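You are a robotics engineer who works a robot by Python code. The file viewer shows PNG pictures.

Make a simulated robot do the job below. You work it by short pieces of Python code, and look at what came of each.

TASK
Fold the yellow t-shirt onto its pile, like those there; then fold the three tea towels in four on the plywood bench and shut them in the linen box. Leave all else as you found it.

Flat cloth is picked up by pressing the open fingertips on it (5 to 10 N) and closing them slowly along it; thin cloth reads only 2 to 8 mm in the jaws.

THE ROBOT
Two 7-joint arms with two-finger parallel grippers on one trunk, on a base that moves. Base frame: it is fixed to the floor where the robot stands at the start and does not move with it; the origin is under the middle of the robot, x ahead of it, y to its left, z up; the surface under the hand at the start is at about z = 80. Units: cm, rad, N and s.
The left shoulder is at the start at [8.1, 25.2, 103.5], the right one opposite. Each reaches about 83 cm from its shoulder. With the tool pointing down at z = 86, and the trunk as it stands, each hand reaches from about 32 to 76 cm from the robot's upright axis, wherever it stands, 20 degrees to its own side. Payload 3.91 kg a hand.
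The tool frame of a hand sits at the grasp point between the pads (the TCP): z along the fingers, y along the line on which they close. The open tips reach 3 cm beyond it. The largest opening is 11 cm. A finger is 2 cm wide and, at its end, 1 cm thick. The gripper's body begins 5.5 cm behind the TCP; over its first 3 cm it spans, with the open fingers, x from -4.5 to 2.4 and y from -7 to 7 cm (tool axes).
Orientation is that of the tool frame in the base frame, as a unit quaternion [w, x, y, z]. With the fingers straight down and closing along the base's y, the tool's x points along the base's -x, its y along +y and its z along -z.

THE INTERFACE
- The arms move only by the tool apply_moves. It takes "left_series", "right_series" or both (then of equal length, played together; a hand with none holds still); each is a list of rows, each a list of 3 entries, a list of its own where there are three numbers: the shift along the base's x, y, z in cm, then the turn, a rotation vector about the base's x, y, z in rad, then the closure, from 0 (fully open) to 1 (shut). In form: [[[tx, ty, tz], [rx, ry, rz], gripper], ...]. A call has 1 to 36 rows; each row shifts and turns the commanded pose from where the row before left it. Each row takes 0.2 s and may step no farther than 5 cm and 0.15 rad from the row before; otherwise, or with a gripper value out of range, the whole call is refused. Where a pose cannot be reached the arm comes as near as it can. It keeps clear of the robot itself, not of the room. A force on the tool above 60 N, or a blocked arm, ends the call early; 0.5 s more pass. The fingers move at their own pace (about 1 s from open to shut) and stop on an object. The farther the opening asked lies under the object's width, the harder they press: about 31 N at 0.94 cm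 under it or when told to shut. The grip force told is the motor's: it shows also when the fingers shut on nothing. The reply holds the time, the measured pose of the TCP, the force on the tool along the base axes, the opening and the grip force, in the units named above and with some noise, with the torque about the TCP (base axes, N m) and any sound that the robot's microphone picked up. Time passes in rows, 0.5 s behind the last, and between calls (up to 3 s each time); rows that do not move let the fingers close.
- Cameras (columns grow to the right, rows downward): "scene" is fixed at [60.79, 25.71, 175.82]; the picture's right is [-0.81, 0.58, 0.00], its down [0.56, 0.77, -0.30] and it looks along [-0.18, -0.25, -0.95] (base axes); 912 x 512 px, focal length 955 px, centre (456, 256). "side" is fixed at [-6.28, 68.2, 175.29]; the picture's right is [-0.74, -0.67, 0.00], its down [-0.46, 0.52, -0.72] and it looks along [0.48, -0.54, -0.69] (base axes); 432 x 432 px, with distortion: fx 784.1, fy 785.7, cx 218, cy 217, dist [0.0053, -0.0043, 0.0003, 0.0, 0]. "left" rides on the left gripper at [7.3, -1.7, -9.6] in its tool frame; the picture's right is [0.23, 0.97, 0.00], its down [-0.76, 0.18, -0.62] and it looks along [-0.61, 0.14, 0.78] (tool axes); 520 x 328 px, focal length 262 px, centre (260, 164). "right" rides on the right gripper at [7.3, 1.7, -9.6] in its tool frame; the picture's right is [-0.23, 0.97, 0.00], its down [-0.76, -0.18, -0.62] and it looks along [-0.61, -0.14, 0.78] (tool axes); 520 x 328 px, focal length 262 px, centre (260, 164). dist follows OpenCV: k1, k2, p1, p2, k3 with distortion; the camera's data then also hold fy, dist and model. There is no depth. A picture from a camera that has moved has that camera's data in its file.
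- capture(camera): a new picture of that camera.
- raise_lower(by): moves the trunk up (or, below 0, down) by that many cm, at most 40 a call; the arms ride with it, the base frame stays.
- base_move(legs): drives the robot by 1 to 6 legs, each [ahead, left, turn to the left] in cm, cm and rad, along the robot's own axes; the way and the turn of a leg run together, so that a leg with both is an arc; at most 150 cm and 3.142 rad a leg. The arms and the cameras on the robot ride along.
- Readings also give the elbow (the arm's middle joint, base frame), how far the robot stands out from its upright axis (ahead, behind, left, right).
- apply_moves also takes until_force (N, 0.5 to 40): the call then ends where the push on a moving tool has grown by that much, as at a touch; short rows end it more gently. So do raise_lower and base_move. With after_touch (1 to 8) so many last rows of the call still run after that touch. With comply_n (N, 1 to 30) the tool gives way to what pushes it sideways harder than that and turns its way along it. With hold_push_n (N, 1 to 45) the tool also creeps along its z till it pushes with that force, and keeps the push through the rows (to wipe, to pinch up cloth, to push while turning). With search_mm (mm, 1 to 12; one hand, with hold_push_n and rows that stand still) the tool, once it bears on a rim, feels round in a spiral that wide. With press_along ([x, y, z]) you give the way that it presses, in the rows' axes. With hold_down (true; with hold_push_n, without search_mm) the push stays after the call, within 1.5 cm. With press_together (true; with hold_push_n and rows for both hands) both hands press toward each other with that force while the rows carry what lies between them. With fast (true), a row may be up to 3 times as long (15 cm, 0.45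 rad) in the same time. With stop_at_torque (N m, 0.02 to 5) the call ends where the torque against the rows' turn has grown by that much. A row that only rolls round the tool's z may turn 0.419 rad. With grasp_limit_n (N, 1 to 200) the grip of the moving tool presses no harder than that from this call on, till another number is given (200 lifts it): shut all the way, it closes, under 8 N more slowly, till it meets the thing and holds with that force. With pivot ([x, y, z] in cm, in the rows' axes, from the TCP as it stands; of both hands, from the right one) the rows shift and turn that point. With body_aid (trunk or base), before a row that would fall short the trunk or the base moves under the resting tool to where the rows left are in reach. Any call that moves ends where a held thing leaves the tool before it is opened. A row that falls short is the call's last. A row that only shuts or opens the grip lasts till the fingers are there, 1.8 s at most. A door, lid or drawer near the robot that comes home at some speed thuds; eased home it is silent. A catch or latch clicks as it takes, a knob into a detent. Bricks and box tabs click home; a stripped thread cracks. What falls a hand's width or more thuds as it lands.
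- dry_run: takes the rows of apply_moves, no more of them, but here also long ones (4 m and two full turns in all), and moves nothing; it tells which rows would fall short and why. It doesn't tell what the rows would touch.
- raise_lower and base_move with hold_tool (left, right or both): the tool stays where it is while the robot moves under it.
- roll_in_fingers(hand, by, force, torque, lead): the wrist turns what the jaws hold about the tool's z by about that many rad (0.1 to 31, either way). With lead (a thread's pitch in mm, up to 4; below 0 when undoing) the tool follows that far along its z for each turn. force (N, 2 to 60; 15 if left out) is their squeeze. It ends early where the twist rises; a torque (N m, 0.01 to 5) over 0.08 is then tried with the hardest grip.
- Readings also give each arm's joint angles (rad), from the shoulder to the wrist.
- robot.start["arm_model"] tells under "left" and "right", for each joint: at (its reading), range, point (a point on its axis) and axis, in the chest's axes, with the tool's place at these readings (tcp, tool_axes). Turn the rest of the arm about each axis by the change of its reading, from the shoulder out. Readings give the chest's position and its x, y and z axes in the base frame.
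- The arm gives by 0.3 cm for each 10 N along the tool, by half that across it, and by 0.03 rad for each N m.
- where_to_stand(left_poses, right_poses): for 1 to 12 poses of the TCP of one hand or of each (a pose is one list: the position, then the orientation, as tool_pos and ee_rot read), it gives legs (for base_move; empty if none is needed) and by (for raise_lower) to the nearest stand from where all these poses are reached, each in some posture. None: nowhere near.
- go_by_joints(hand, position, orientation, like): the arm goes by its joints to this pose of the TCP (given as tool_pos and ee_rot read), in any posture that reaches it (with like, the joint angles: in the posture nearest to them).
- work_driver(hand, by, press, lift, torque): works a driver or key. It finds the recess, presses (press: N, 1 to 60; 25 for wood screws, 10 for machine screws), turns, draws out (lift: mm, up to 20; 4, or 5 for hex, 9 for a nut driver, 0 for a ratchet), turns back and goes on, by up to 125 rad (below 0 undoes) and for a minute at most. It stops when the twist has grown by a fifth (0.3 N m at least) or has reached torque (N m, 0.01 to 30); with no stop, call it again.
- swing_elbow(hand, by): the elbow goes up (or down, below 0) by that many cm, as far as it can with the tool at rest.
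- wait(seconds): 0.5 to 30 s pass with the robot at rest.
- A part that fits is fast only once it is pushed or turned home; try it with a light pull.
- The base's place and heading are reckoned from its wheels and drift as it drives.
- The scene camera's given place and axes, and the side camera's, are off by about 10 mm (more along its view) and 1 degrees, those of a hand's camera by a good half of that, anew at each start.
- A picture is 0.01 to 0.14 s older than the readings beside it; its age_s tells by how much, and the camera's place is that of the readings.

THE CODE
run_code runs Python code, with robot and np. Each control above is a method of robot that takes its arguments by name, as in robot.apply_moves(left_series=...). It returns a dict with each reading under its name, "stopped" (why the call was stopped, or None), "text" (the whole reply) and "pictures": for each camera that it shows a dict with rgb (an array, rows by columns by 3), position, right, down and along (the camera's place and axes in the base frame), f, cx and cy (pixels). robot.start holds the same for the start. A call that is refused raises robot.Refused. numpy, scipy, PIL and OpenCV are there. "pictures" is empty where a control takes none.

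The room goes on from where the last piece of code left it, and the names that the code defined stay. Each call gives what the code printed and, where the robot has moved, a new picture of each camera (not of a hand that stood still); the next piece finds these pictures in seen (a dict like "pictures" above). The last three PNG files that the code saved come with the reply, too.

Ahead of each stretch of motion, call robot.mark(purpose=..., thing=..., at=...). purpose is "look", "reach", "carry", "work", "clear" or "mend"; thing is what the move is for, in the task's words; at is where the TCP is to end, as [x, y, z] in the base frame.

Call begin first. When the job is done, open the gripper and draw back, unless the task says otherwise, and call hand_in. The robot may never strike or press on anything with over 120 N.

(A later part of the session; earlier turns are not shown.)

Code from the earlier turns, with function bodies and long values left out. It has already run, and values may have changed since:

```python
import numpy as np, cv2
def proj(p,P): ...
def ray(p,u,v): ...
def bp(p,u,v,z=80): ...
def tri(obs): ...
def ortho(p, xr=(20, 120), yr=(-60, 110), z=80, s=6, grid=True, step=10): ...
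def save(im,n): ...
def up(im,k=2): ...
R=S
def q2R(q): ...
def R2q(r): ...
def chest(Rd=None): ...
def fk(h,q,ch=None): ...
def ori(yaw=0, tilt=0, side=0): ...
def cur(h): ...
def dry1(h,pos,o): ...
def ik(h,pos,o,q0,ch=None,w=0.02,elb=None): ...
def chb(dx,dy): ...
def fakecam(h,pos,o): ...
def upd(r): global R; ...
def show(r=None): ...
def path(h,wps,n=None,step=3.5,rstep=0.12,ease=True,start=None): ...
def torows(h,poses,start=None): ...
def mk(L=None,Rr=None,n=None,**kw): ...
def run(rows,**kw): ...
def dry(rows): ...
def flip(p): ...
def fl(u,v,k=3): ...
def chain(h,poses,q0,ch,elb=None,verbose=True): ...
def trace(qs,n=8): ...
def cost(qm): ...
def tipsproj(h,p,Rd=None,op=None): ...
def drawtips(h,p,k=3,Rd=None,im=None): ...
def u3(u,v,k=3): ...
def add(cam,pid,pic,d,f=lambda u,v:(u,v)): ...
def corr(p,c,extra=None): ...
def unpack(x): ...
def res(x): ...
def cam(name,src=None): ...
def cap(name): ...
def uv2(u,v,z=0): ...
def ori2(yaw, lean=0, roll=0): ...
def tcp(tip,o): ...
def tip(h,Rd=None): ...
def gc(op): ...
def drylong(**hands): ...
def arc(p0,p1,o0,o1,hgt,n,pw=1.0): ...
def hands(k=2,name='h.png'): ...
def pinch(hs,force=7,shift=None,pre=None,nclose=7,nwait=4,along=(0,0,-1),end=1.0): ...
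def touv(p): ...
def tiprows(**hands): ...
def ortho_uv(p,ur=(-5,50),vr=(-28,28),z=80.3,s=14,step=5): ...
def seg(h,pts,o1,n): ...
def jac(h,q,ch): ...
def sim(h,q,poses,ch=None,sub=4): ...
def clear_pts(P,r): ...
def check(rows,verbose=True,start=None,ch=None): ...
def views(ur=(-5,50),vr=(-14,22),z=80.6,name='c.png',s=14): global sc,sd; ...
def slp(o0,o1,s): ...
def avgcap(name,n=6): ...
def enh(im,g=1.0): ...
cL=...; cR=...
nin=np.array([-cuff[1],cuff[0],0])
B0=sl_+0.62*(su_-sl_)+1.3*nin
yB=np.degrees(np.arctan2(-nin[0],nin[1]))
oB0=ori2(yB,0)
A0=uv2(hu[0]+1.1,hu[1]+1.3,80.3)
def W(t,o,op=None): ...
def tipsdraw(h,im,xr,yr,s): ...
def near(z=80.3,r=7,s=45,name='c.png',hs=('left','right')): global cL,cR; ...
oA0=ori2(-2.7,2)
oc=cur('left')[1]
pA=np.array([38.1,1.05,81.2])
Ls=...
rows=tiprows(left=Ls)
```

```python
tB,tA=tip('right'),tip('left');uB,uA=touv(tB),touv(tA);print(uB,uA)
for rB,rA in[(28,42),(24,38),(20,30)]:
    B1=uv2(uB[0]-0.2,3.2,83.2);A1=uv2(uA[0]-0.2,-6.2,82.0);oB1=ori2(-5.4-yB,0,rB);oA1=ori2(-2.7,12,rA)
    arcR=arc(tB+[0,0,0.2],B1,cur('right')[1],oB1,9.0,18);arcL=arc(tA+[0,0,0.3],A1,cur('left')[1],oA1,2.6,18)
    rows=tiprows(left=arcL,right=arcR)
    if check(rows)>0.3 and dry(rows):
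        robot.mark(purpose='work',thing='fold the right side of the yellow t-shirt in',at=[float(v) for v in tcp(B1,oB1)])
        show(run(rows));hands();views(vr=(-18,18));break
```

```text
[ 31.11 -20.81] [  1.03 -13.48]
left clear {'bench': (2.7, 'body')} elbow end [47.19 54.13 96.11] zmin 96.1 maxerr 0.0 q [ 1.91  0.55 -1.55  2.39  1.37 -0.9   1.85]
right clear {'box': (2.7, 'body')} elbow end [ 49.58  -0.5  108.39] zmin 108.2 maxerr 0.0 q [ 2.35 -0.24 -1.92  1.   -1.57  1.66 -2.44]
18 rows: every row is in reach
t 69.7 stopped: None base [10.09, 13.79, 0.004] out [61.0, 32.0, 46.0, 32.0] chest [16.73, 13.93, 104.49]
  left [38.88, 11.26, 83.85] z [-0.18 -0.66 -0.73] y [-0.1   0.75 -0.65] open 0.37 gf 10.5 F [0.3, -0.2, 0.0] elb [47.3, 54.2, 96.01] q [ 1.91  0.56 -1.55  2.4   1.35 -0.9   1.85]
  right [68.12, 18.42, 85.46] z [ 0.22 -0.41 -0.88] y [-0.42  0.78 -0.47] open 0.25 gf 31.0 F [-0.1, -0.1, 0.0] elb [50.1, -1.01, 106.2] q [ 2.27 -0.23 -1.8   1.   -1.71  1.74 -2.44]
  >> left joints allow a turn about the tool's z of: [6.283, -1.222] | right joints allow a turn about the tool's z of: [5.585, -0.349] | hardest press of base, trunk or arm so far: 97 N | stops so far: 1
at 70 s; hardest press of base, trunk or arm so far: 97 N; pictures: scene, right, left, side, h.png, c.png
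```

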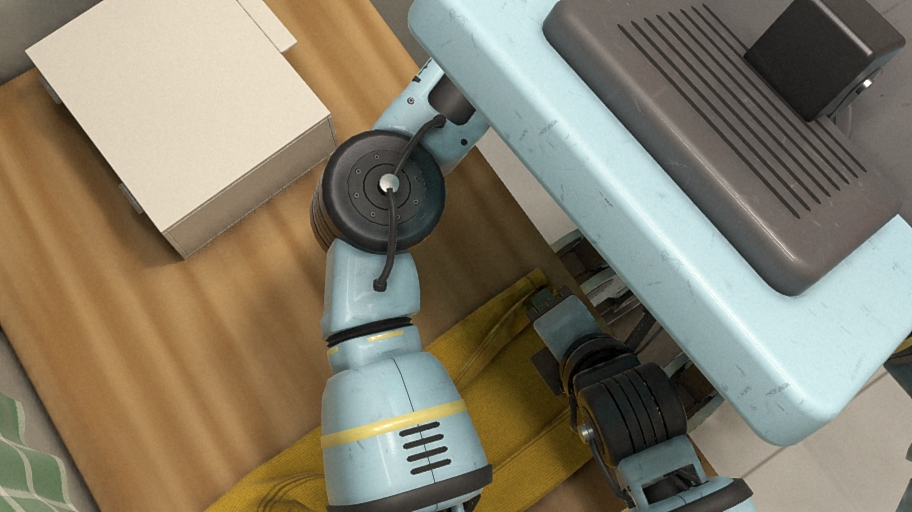

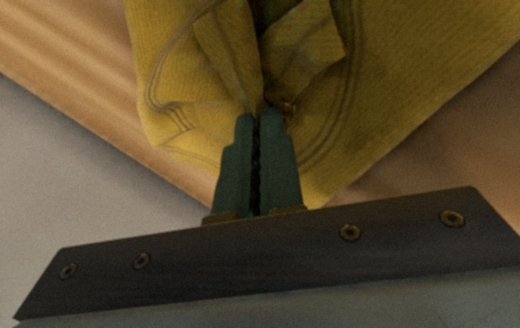

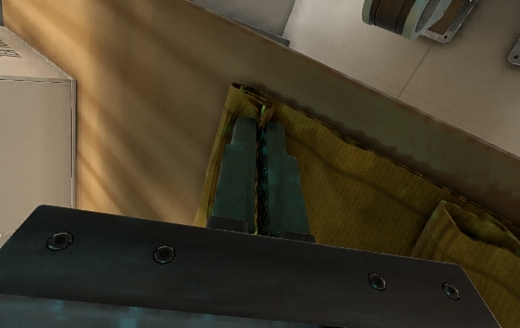

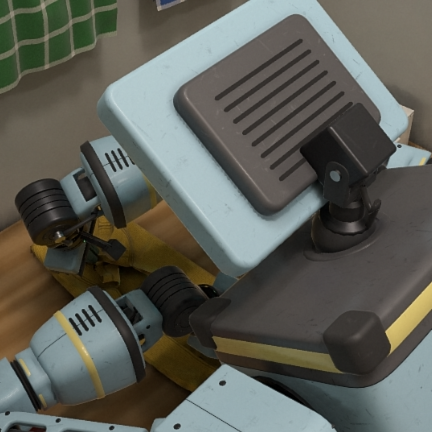

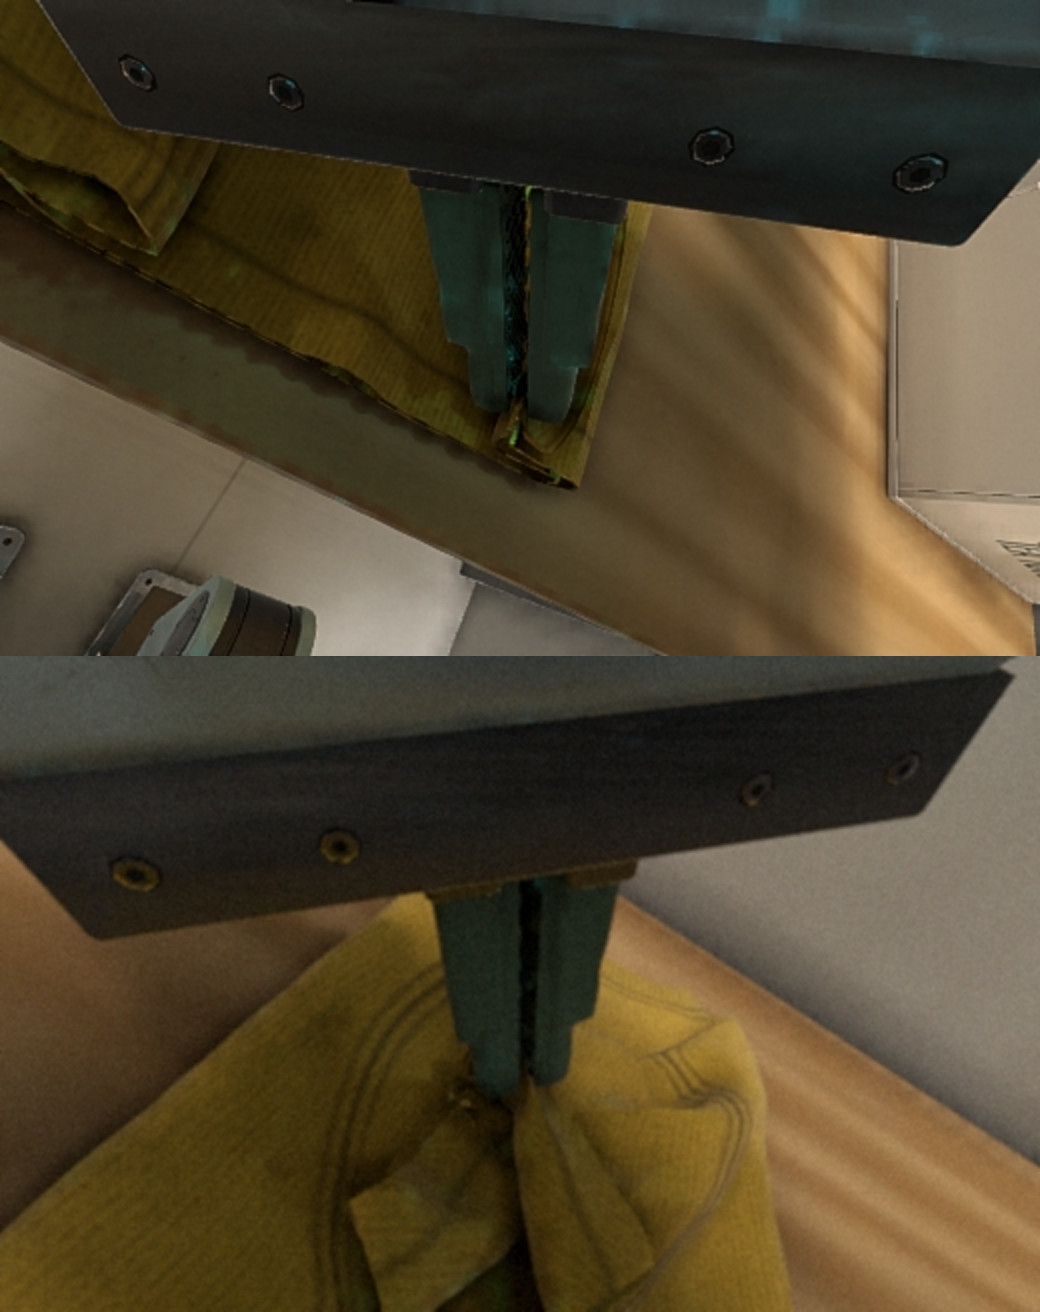

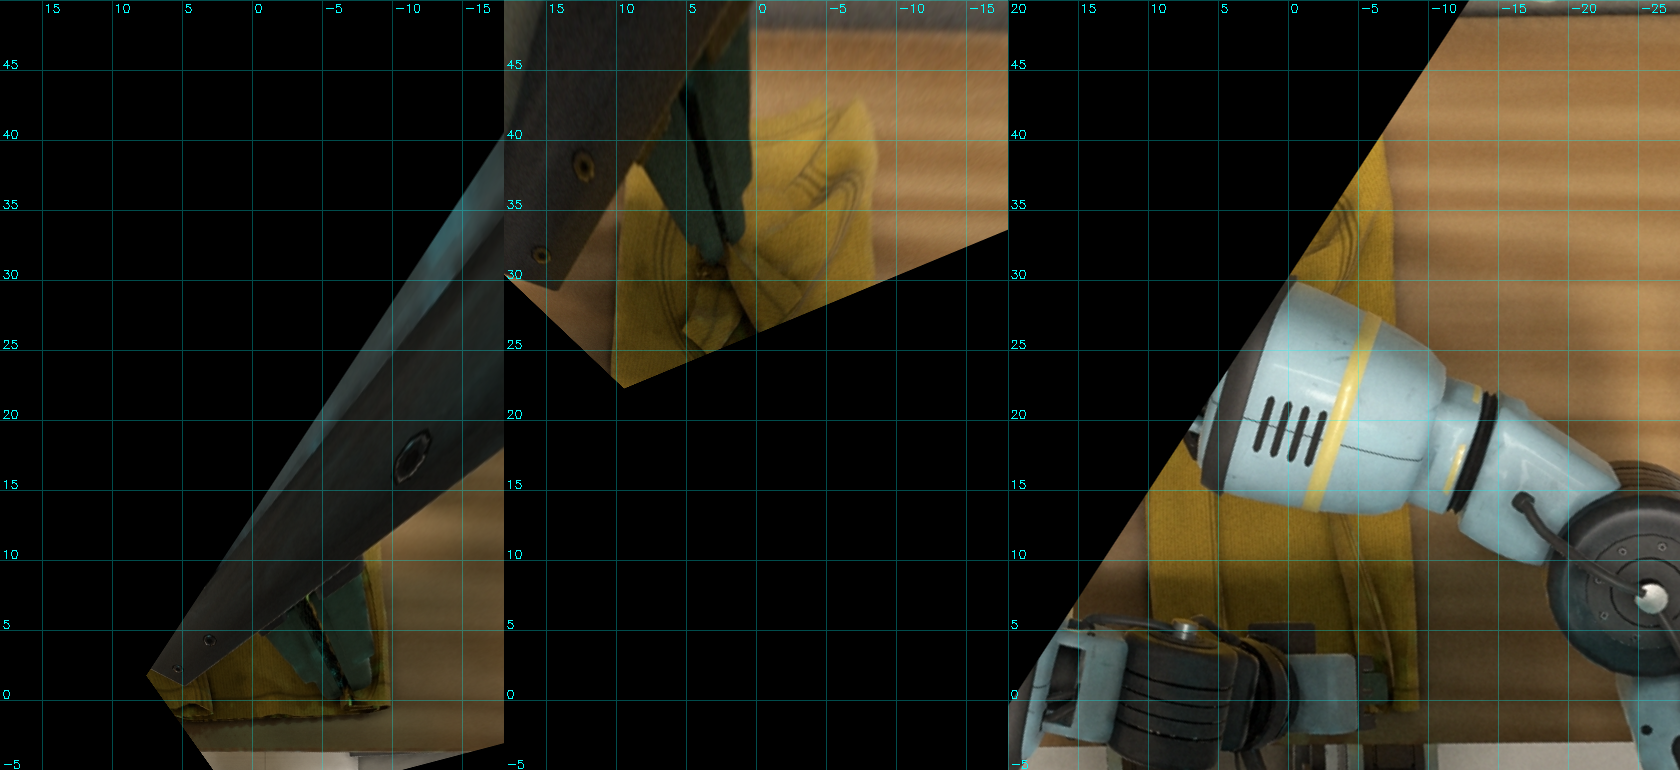

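```python
tl,tr=tip('left'),tip('right');ol,orr=cur('left')[1],cur('right')[1]
Ls=[(tl+[0,0.1,0.3],ol,gc(1.5)),(tl+[0,0.4,0.7],ol,gc(3)),(tl+[0,1.3,1.2],ol,gc(3))];Rs=[(tr+[0,0,0.2],orr,gc(1.5)),(tr+[0,0.3,0.5],orr,gc(3)),(tr+[0,0.8,1.2],orr,gc(3))]
eL=np.array([49,26,91.]);eR=np.array([62,4,91.])
for i in range(1,9):
    s=i/8;sz=1-(1-s)**2
    a=Ls[2][0];b=Rs[2][0]
    Ls.append((np.array([a[0]+(eL[0]-a[0])*s*s,a[1]+(eL[1]-a[1])*s,a[2]+(eL[2]-a[2])*sz]),slp(ol,ori2(-10,0),s),gc(3)))
    Rs.append((np.array([b[0]+(eR[0]-b[0])*s,b[1]+(eR[1]-b[1])*s,b[2]+(eR[2]-b[2])*sz]),slp(orr,ori2(10,0),s),gc(3)))
rows=tiprows(left=Ls,right=Rs)
if check(rows)>1.5 and dry(rows):
    robot.mark(purpose='clear',thing='the yellow t-shirt',at=[float(v) for v in tcp(*Ls[-1][:2])])
    show(run(rows));hands();views(vr=(-18,18))
```

```text
left clear {'bench': (2.7, 'body')} elbow end [ 46.01  56.59 110.2 ] zmin 96.2 maxerr 0.0 q [ 2.4   0.64 -1.49  2.19  1.85 -1.63  1.39]
right clear {} elbow end [ 49.04 -23.65 108.48] zmin 106.3 maxerr 0.0 q [ 2.32  0.47 -1.49  1.68 -1.41  1.7  -2.09]
11 rows: every row is in reach
t 72.8 stopped: None base [10.09, 13.78, 0.004] out [56.0, 32.0, 49.0, 44.0] chest [16.68, 13.9, 104.63]
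  left [49.07, 26.05, 93.98] z [-0. -0. -1.] y [ 0.17  0.99 -0.  ] open 3.04 gf 0.0 F [0.2, -0.3, 0.1] elb [46.0, 56.6, 110.09] q [ 2.39  0.64 -1.49  2.19  1.84 -1.64  1.39]
  right [61.92, 3.97, 94.11] z [ 0.01 -0.   -1.  ] y [-0.18  0.98 -0.  ] open 2.94 gf 0.0 F [0.1, 0.0, -0.6] elb [48.91, -23.69, 109.48] q [ 2.35  0.47 -1.54  1.69 -1.39  1.67 -2.09]
  >> left joints allow a turn about the tool's z of: [4.363, -1.745] | right joints allow a turn about the tool's z of: [5.411, -0.873] | hardest press of base, trunk or arm so far: 97 N | stops so far: 1
at 73 s; hardest press of base, trunk or arm so far: 97 N; pictures: scene, right, left, side, h.png, c.png
```

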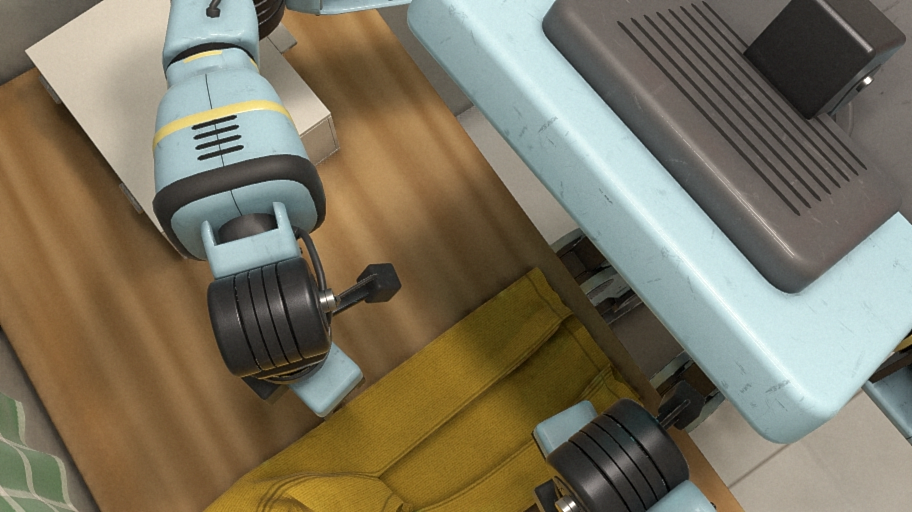

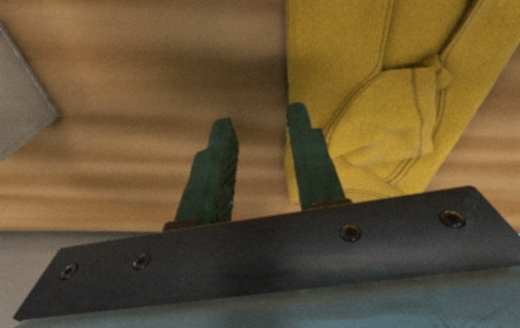

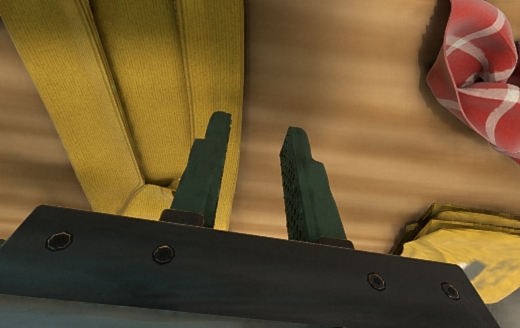

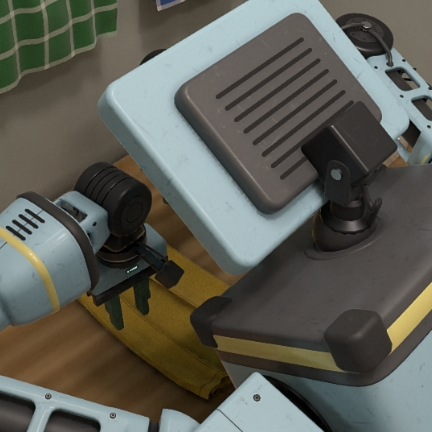

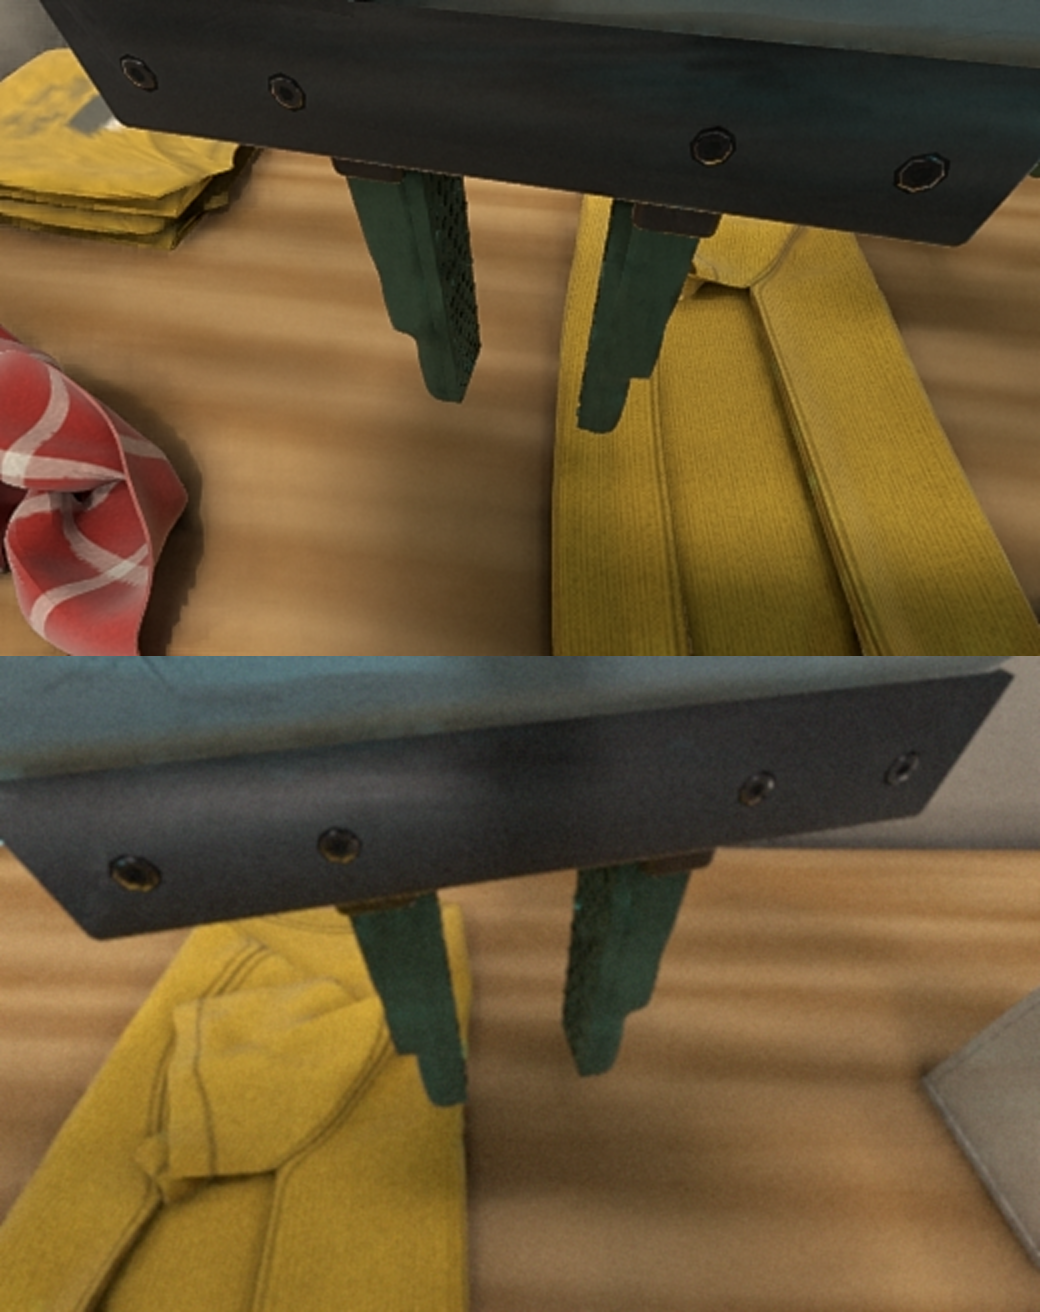

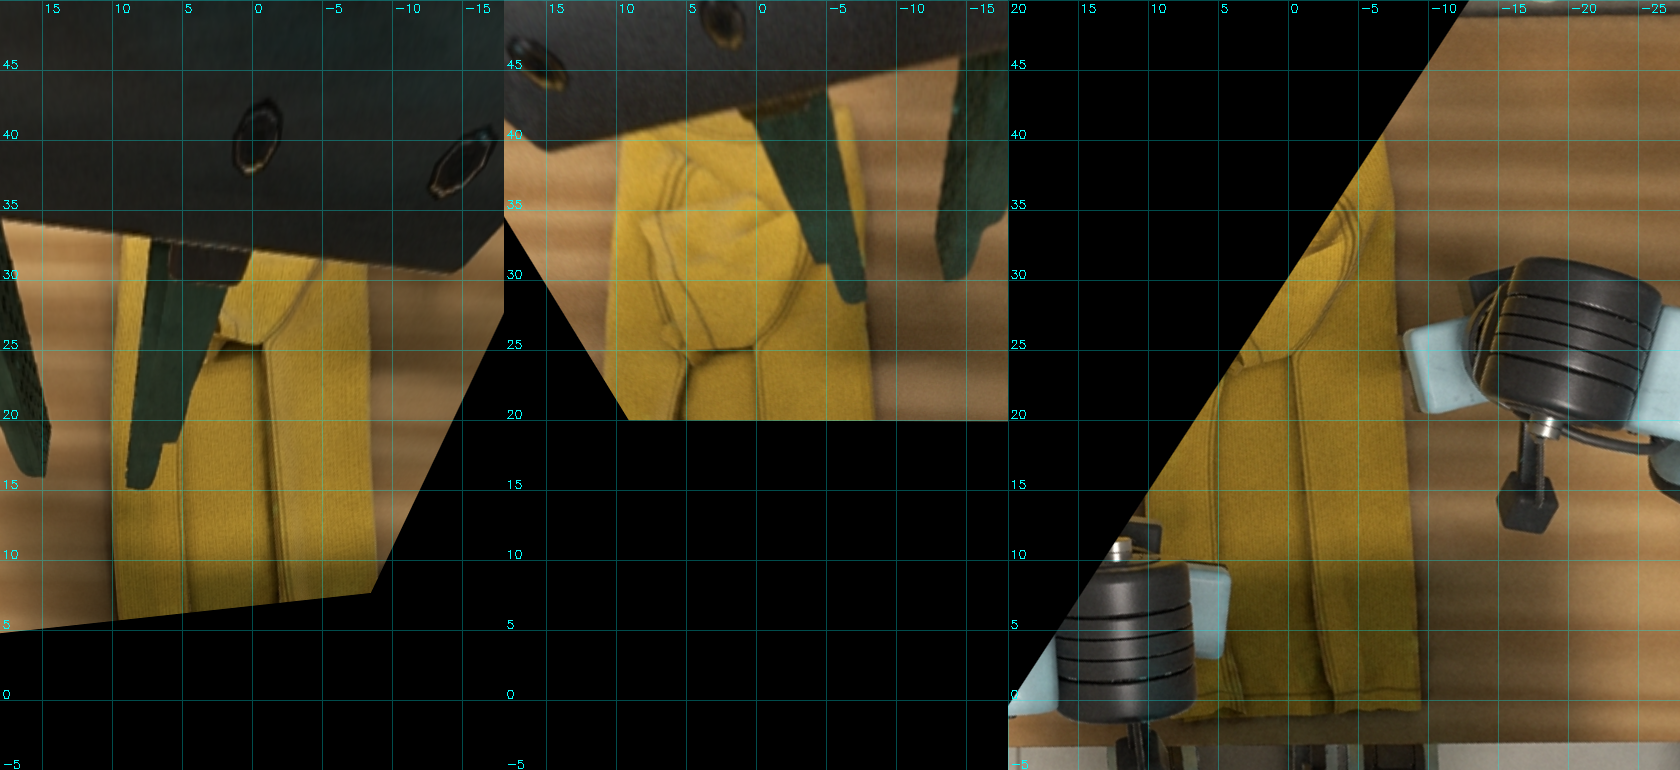

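```python
SL=uv2(39.7,8.1,80.6);SR=uv2(39.7,-5.7,80.6)
for lL,lR in[(-6,8),(-8,12),(-12,12)]:
    oSL=ori2(-92.7,lL);oSR=ori2(-92.7,lR)
    rows=mk(L=[W([63,27,88],ori2(-55,lL/2),3.2),W(SL+[0,0,1.6],oSL,3.2),W(SL,oSL,3.2)],Rr=[W([69,3,88],ori2(-45,lR/2),3.2),W(SR+[0,0,1.6],oSR,3.2),W(SR,oSR,3.2)],rstep=0.135)
    print(check(rows));dry(rows)
def pose(t,o): return [float(v) for v in tcp(t,o)]+R2q(o)
EL=uv2(2.2,8.1,83);ER=uv2(2.2,-5.7,83)
for ro in(20,30,35):
    print(ro,robot.where_to_stand(left_poses=[pose(EL,ori2(-92.7,-10,-ro))],right_poses=[pose(ER,ori2(-92.7,12,-ro))])['text'])
print(ori2(-92.7,0,-30).as_matrix()[:,2])
print(robot.where_to_stand(left_poses=[pose(SL,oSL),pose(EL,ori2(-92.7,-10,-25))],right_poses=[pose(SR,oSR),pose(ER,ori2(-92.7,12,-25))])['text'])
```

```text
left clear {'back': (1.8, 'body')} elbow end [ 51.68  40.18 102.51] zmin 102.5 maxerr 0.0 q [ 2.13  0.12 -1.53  0.78  1.6  -1.52 -0.97]
right clear {'back': (1.8, 'body')} elbow end [ 51.76 -12.92 103.75] zmin 103.7 maxerr 0.0 q [ 2.17  0.14 -1.65  0.85 -1.4   1.42 -0.83]
1.8
16 rows: every row is in reach
left clear {'back': (1.8, 'body')} elbow end [ 51.65  40.83 102.3 ] zmin 102.3 maxerr 0.0 q [ 2.12  0.14 -1.51  0.79  1.62 -1.5  -0.97]
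right clear {'back': (1.7, 'body')} elbow end [ 51.66 -14.39 103.43] zmin 103.4 maxerr 0.0 q [ 2.16  0.18 -1.63  0.89 -1.37  1.38 -0.84]
1.7
16 rows: every row is in reach
left clear {'back': (1.8, 'body')} elbow end [ 51.54  42.04 101.83] zmin 101.8 maxerr 0.0 q [ 2.1   0.18 -1.48  0.82  1.65 -1.47 -0.99]
right clear {'back': (1.7, 'body')} elbow end [ 51.66 -14.39 103.43] zmin 103.4 maxerr 0.0 q [ 2.16  0.18 -1.63  0.89 -1.37  1.38 -0.84]
1.7
16 rows: every row is in reach
20 legs: []
by: 20.0
30 legs: []
by: 20.0
35 legs: []
by: 20.0
[ 0.5  -0.02 -0.87]
legs: None
by: None
at 73 s; hardest press of base, trunk or arm so far: 97 N; pictures: scene, side
```

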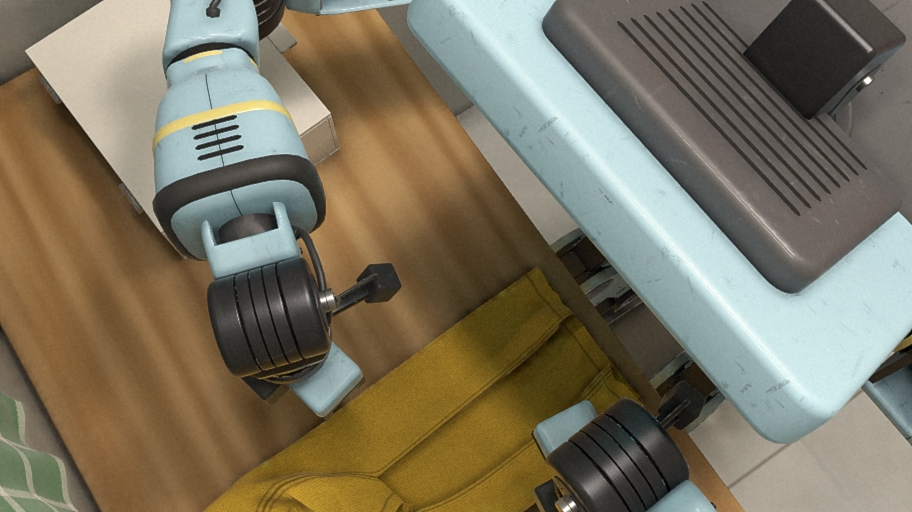

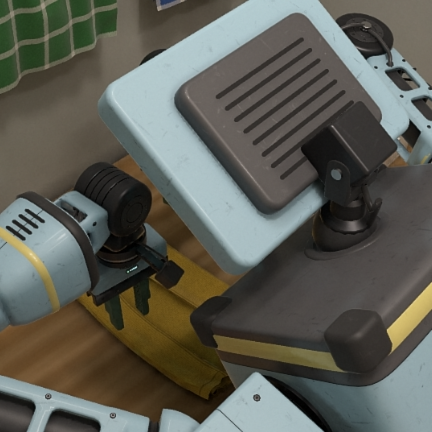

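```python
oSL=ori2(-92.7,-5);oSR=ori2(-92.7,6)
rows=mk(L=[W([63,27,88],ori2(-55,-3),3.2),W(SL+[0,0,1.8],oSL,3.2)],Rr=[W([69,3,88],ori2(-45,4),3.2),W(SR+[0,0,1.8],oSR,3.2)],rstep=0.135)
if check(rows)>1 and dry(rows):
    robot.mark(purpose='reach',thing="the yellow t-shirt's shoulders",at=[float(v) for v in tcp(SL,oSL)])
    show(run(rows));near(z=80.7)
```

```text
left clear {'back': (1.8, 'body')} elbow end [ 51.71  39.85 103.53] zmin 103.5 maxerr 0.0 q [ 2.16  0.11 -1.53  0.77  1.61 -1.55 -0.96]
right clear {'back': (1.9, 'body')} elbow end [ 51.76 -12.15 104.83] zmin 104.8 maxerr 0.0 q [ 2.21  0.12 -1.66  0.83 -1.41  1.47 -0.82]
16 rows: every row is in reach
t 76.5 stopped: None base [10.09, 13.78, 0.004] out [73.0, 32.0, 33.0, 34.0] chest [16.69, 13.9, 104.58]
  left [77.87, 21.82, 85.43] z [-0.   -0.09 -1.  ] y [ 1.   -0.05 -0.  ] open 3.04 gf 0.1 F [-0.1, -0.3, -0.1] elb [51.8, 39.81, 103.39] q [ 2.15  0.11 -1.51  0.76  1.6  -1.55 -0.96]
  right [77.14, 7.47, 85.32] z [ 0.    0.11 -0.99] y [ 1.   -0.05 -0.  ] open 3.25 gf 0.0 F [-0.2, 0.2, -0.4] elb [51.8, -12.4, 104.71] q [ 2.2   0.12 -1.65  0.83 -1.41  1.47 -0.82]
  >> left joints allow a turn about the tool's z of: [1.92, -3.84] | right joints allow a turn about the tool's z of: [3.84, -2.094] | hardest press of base, trunk or arm so far: 97 N | stops so far: 1
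left tip [77.86 21.55 82.44]
right tip [77.15  7.81 82.34]
at 76 s; hardest press of base, trunk or arm so far: 97 N; pictures: scene, right, left, side, h.png, c.png
```

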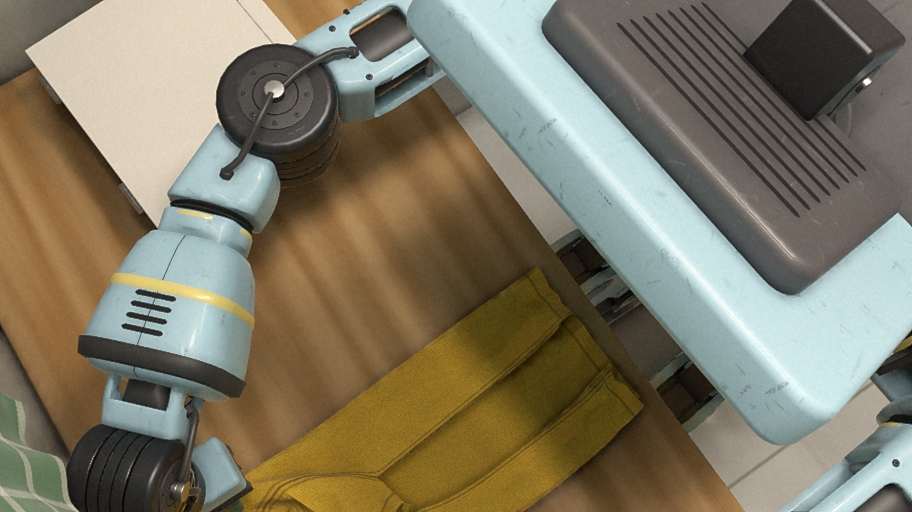

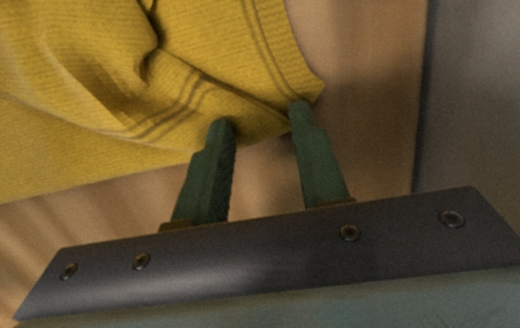

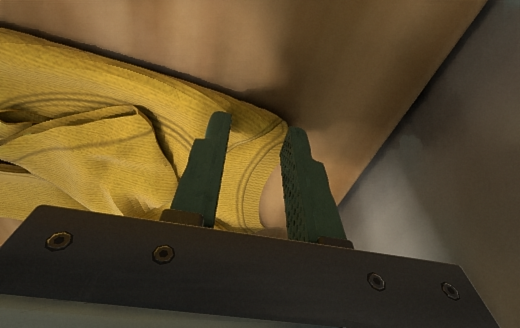

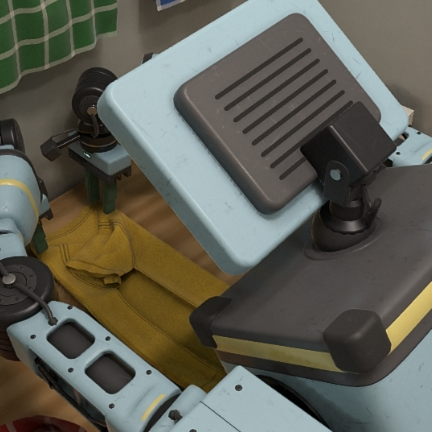

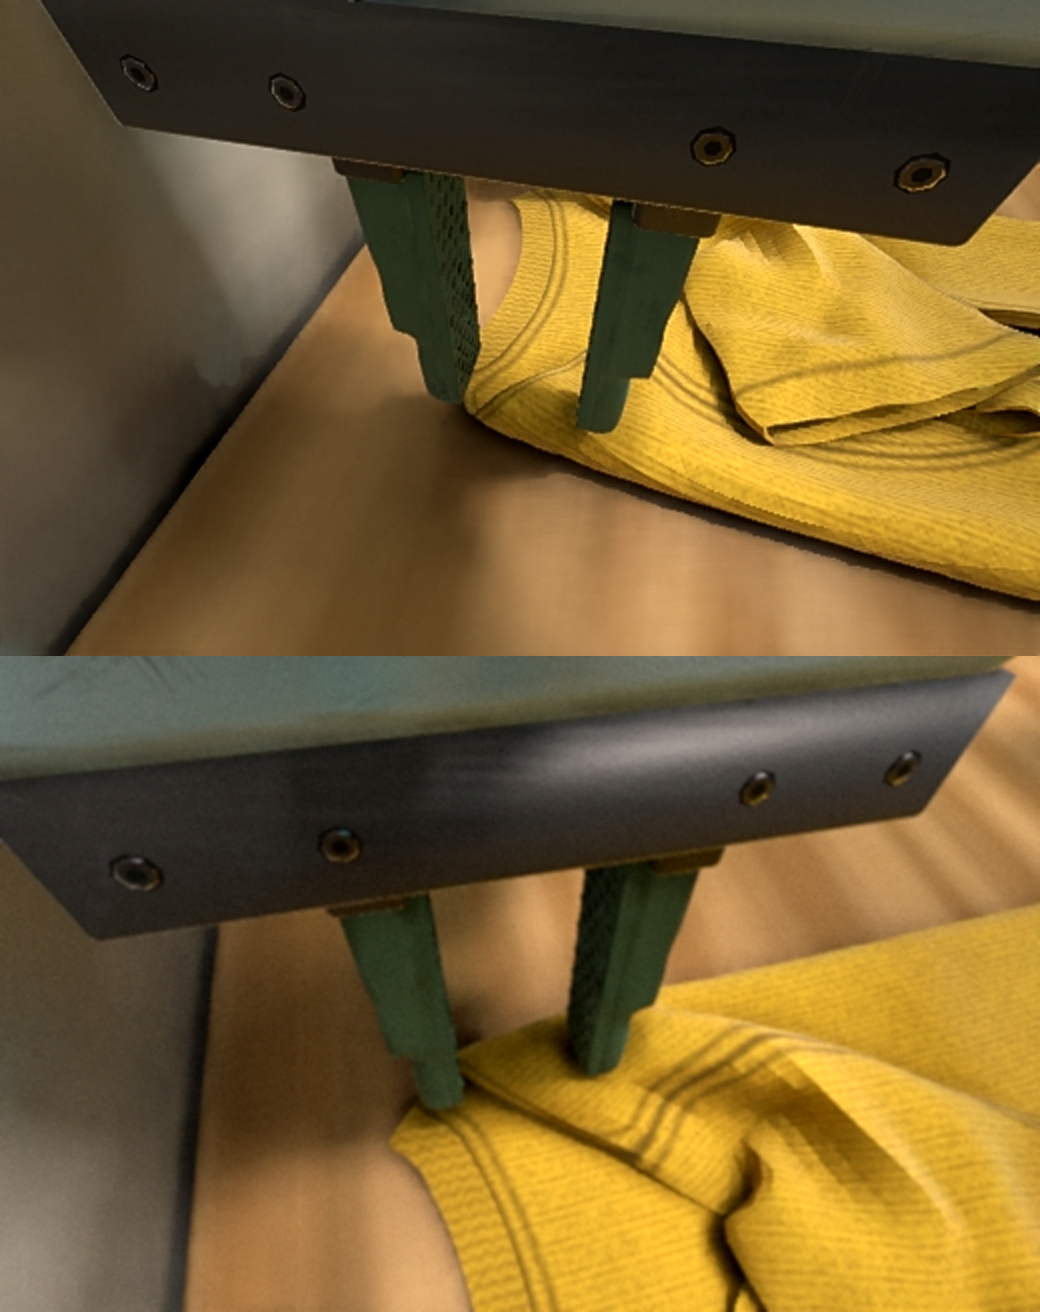

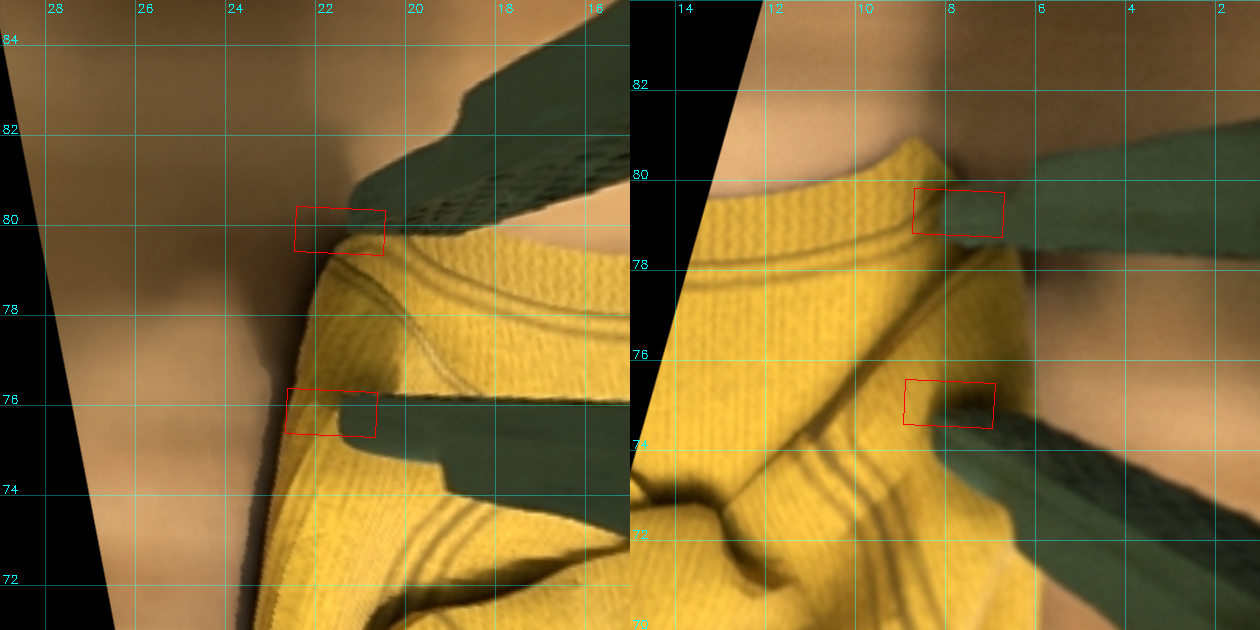

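```python
show(pinch(['left','right'],force=8,pre={'left':[-0.7,-0.2,-1.7],'right':[-0.7,-0.2,-1.3]},shift={'left':[-0.8,0.04,0],'right':[-0.8,0.04,0]},nclose=8,nwait=5))
near(z=80.7)
```

```text
t 79.8 stopped: None base [10.1, 13.79, 0.004] out [72.0, 32.0, 35.0, 36.0] chest [16.62, 13.92, 104.61]
  left [76.3, 21.68, 83.02] z [ 0.01 -0.09 -1.  ] y [ 1.   -0.05  0.01] open 0.59 gf 6.0 F [2.2, -0.5, 8.0] elb [51.6, 42.0, 101.92] q [ 2.11  0.17 -1.51  0.92  1.57 -1.51 -0.88]
  right [75.69, 7.39, 83.72] z [ 0.02  0.11 -0.99] y [ 1.   -0.05  0.01] open 0.31 gf 3.8 F [2.1, 0.5, 7.5] elb [51.71, -14.31, 103.99] q [ 2.19  0.18 -1.66  0.97 -1.44  1.43 -0.74]
  >> left joints allow a turn about the tool's z of: [2.094, -3.84] | right joints allow a turn about the tool's z of: [3.84, -2.269] | hardest press of base, trunk or arm so far: 97 N | stops so far: 1
left tip [76.32 21.4  80.03]
right tip [75.74  7.72 80.74]
at 80 s; hardest press of base, trunk or arm so far: 97 N; pictures: scene, right, left, side, h.png, c.png
```

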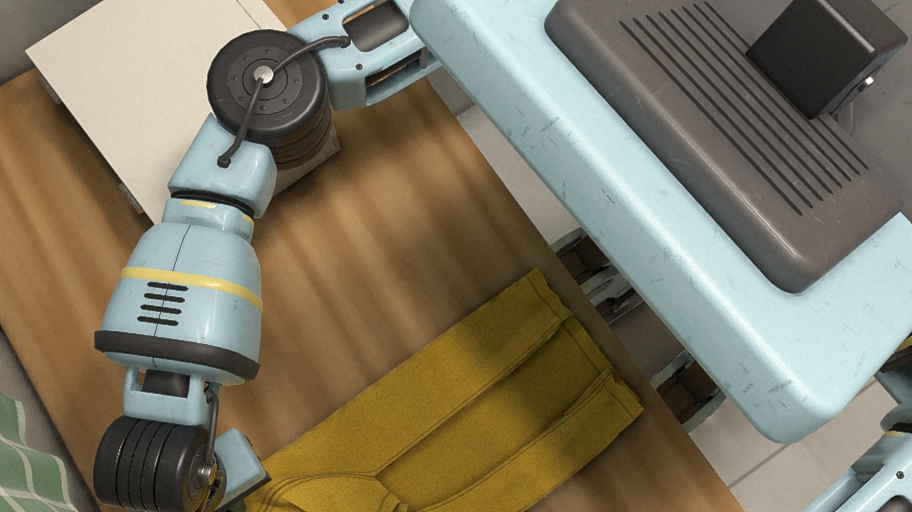

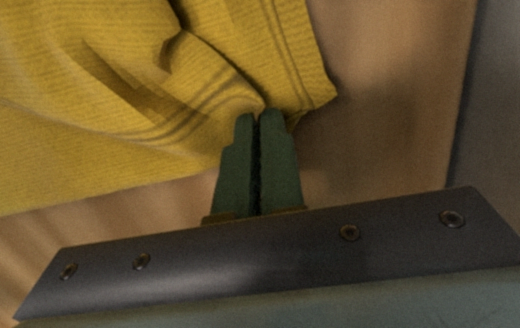

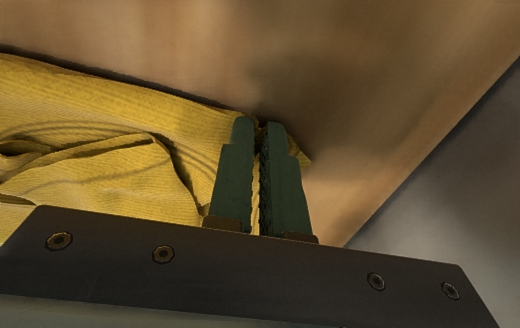

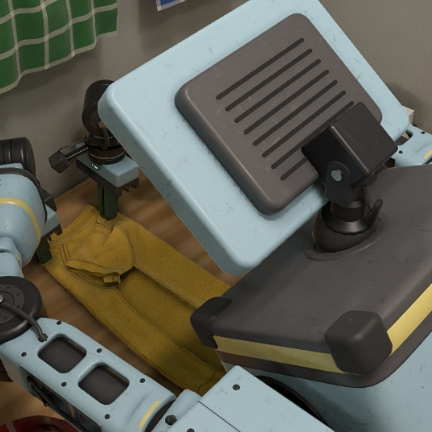

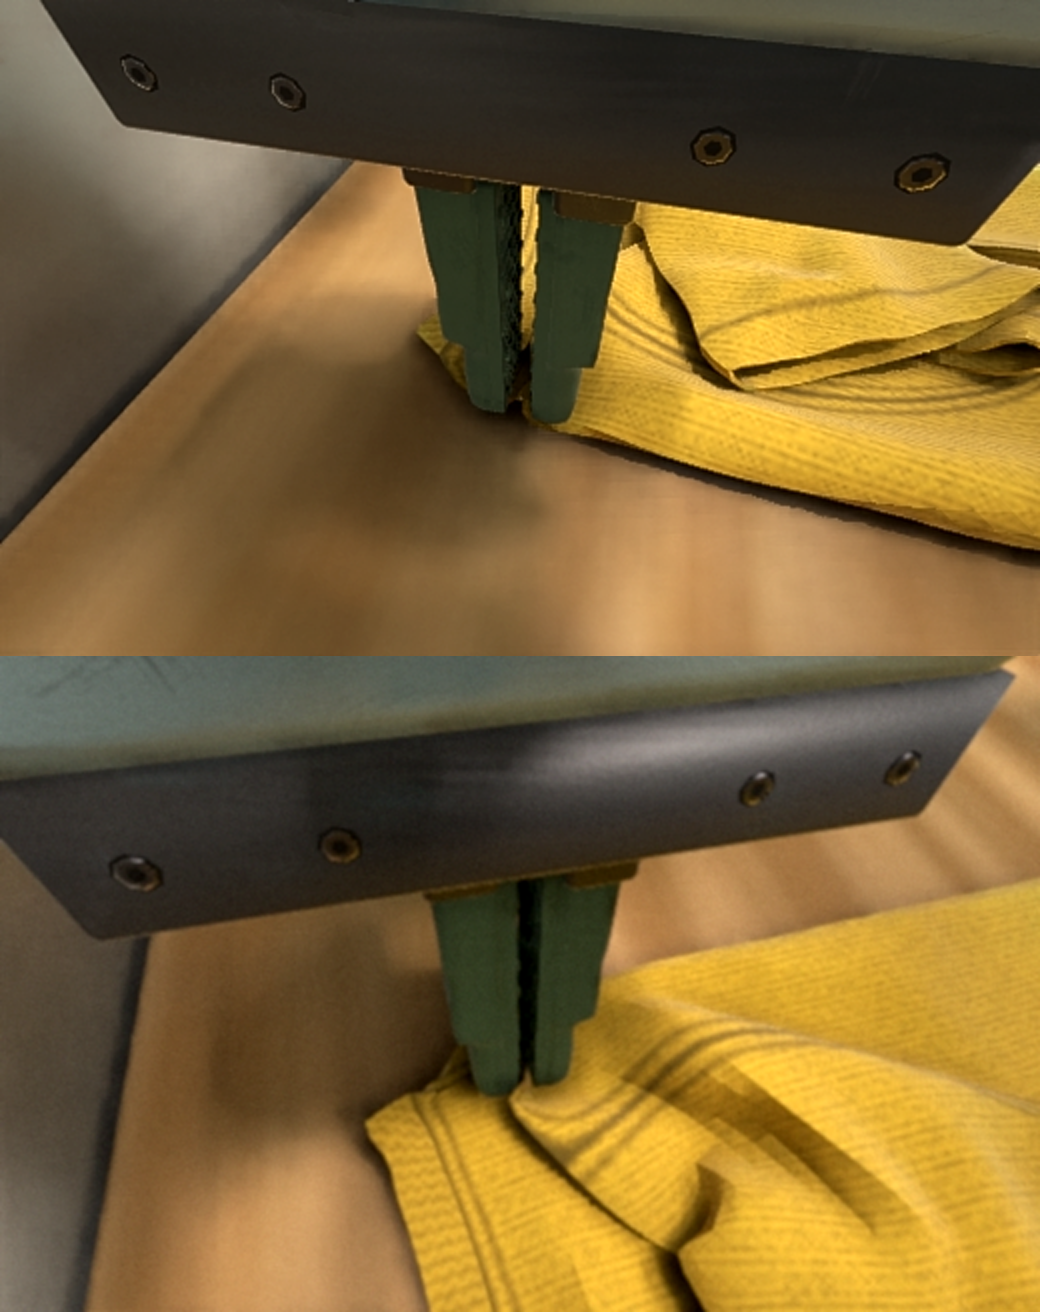

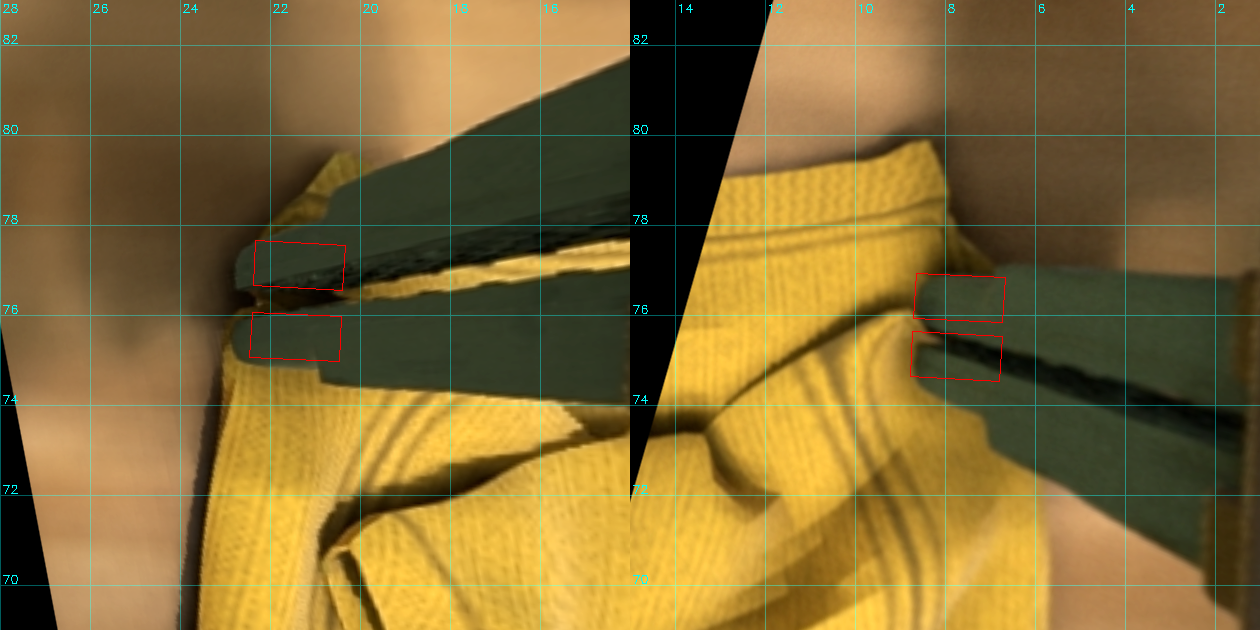

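```python
tL,tR=tip('left'),tip('right');uL,uR=touv(tL),touv(tR);print(uL,uR)
EL=uv2(3.8,uL[1]-0.9,83.5);ER=uv2(3.5,uR[1]-1.1,84.0);oEL=ori2(-92.7,-8,-40);oER=ori2(-92.7,8,-40)
arcL=arc(tL+[0,0,0.3],EL,cur('left')[1],oEL,14,22);arcR=arc(tR+[0,0,0.1],ER,cur('right')[1],oER,14,22)
rows=tiprows(left=arcL[:11],right=arcR[:11])
if check(rows)>1 and dry(rows):
    robot.mark(purpose='work',thing='fold the yellow t-shirt in half, collar onto hem',at=[float(v) for v in tcp(EL,oEL)])
    show(run(rows))
    if R['left_opening']>0.15 and R['right_opening']>0.15:
        show(upd(robot.raise_lower(by=20,hold_tool='both')))
    hands()
```

```text
[38.23  7.81] [38.29 -5.88]
left clear {'back': (3.8, 'body')} elbow end [ 47.18  54.4  110.26] zmin 103.0 maxerr 0.0 q [ 2.37  0.56 -1.39  2.04  1.52 -1.59 -0.11]
right clear {'back': (3.9, 'body')} elbow end [ 46.53 -24.77 115.28] zmin 105.3 maxerr 0.0 q [ 2.56  0.51 -1.57  2.03 -1.53  1.47  0.05]
11 rows: every row is in reach
t 82.5 stopped: None base [10.09, 13.79, 0.004] out [51.0, 32.0, 47.0, 45.0] chest [16.74, 13.92, 104.67]
  left [58.08, 22.26, 98.29] z [ 0.33 -0.12 -0.94] y [ 0.94 -0.    0.34] open 0.53 gf 4.5 F [-0.1, -0.3, -0.5] elb [47.41, 54.51, 109.7] q [ 2.35  0.56 -1.38  2.05  1.52 -1.6  -0.11]
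  right [57.26, 7.7, 98.75] z [ 0.35  0.1  -0.93] y [ 0.94 -0.09  0.34] open 0.28 gf 4.1 F [0.1, 0.6, -0.8] elb [46.79, -24.8, 114.81] q [ 2.54  0.51 -1.57  2.04 -1.54  1.48  0.05]
  >> left joints allow a turn about the tool's z of: [2.793, -3.142] | right joints allow a turn about the tool's z of: [2.967, -2.967] | hardest press of base, trunk or arm so far: 97 N | stops so far: 1
t 86.2 stopped: None base [10.09, 13.78, 0.004] out [52.0, 28.0, 46.0, 43.0] chest [10.22, 13.89, 124.72]
  left [58.14, 22.16, 98.16] z [ 0.33 -0.12 -0.94] y [ 0.94 -0.    0.33] open 0.53 gf 5.0 F [0.0, 0.3, -0.4] elb [42.4, 53.1, 122.71] q [ 1.74  0.52 -1.78  1.86  1.15 -1.18 -0.15]
  right [57.26, 7.69, 98.62] z [ 0.34  0.1  -0.93] y [ 0.94 -0.09  0.33] open 0.28 gf 4.2 F [-0.1, 0.7, -0.2] elb [43.7, -22.2, 127.31] q [ 1.91  0.41 -1.97  1.87 -1.93  1.08  0.08]
  >> hardest press of base, trunk or arm so far: 97 N | stops so far: 1
at 86 s; hardest press of base, trunk or arm so far: 97 N; pictures: scene, right, left, side, h.png
```

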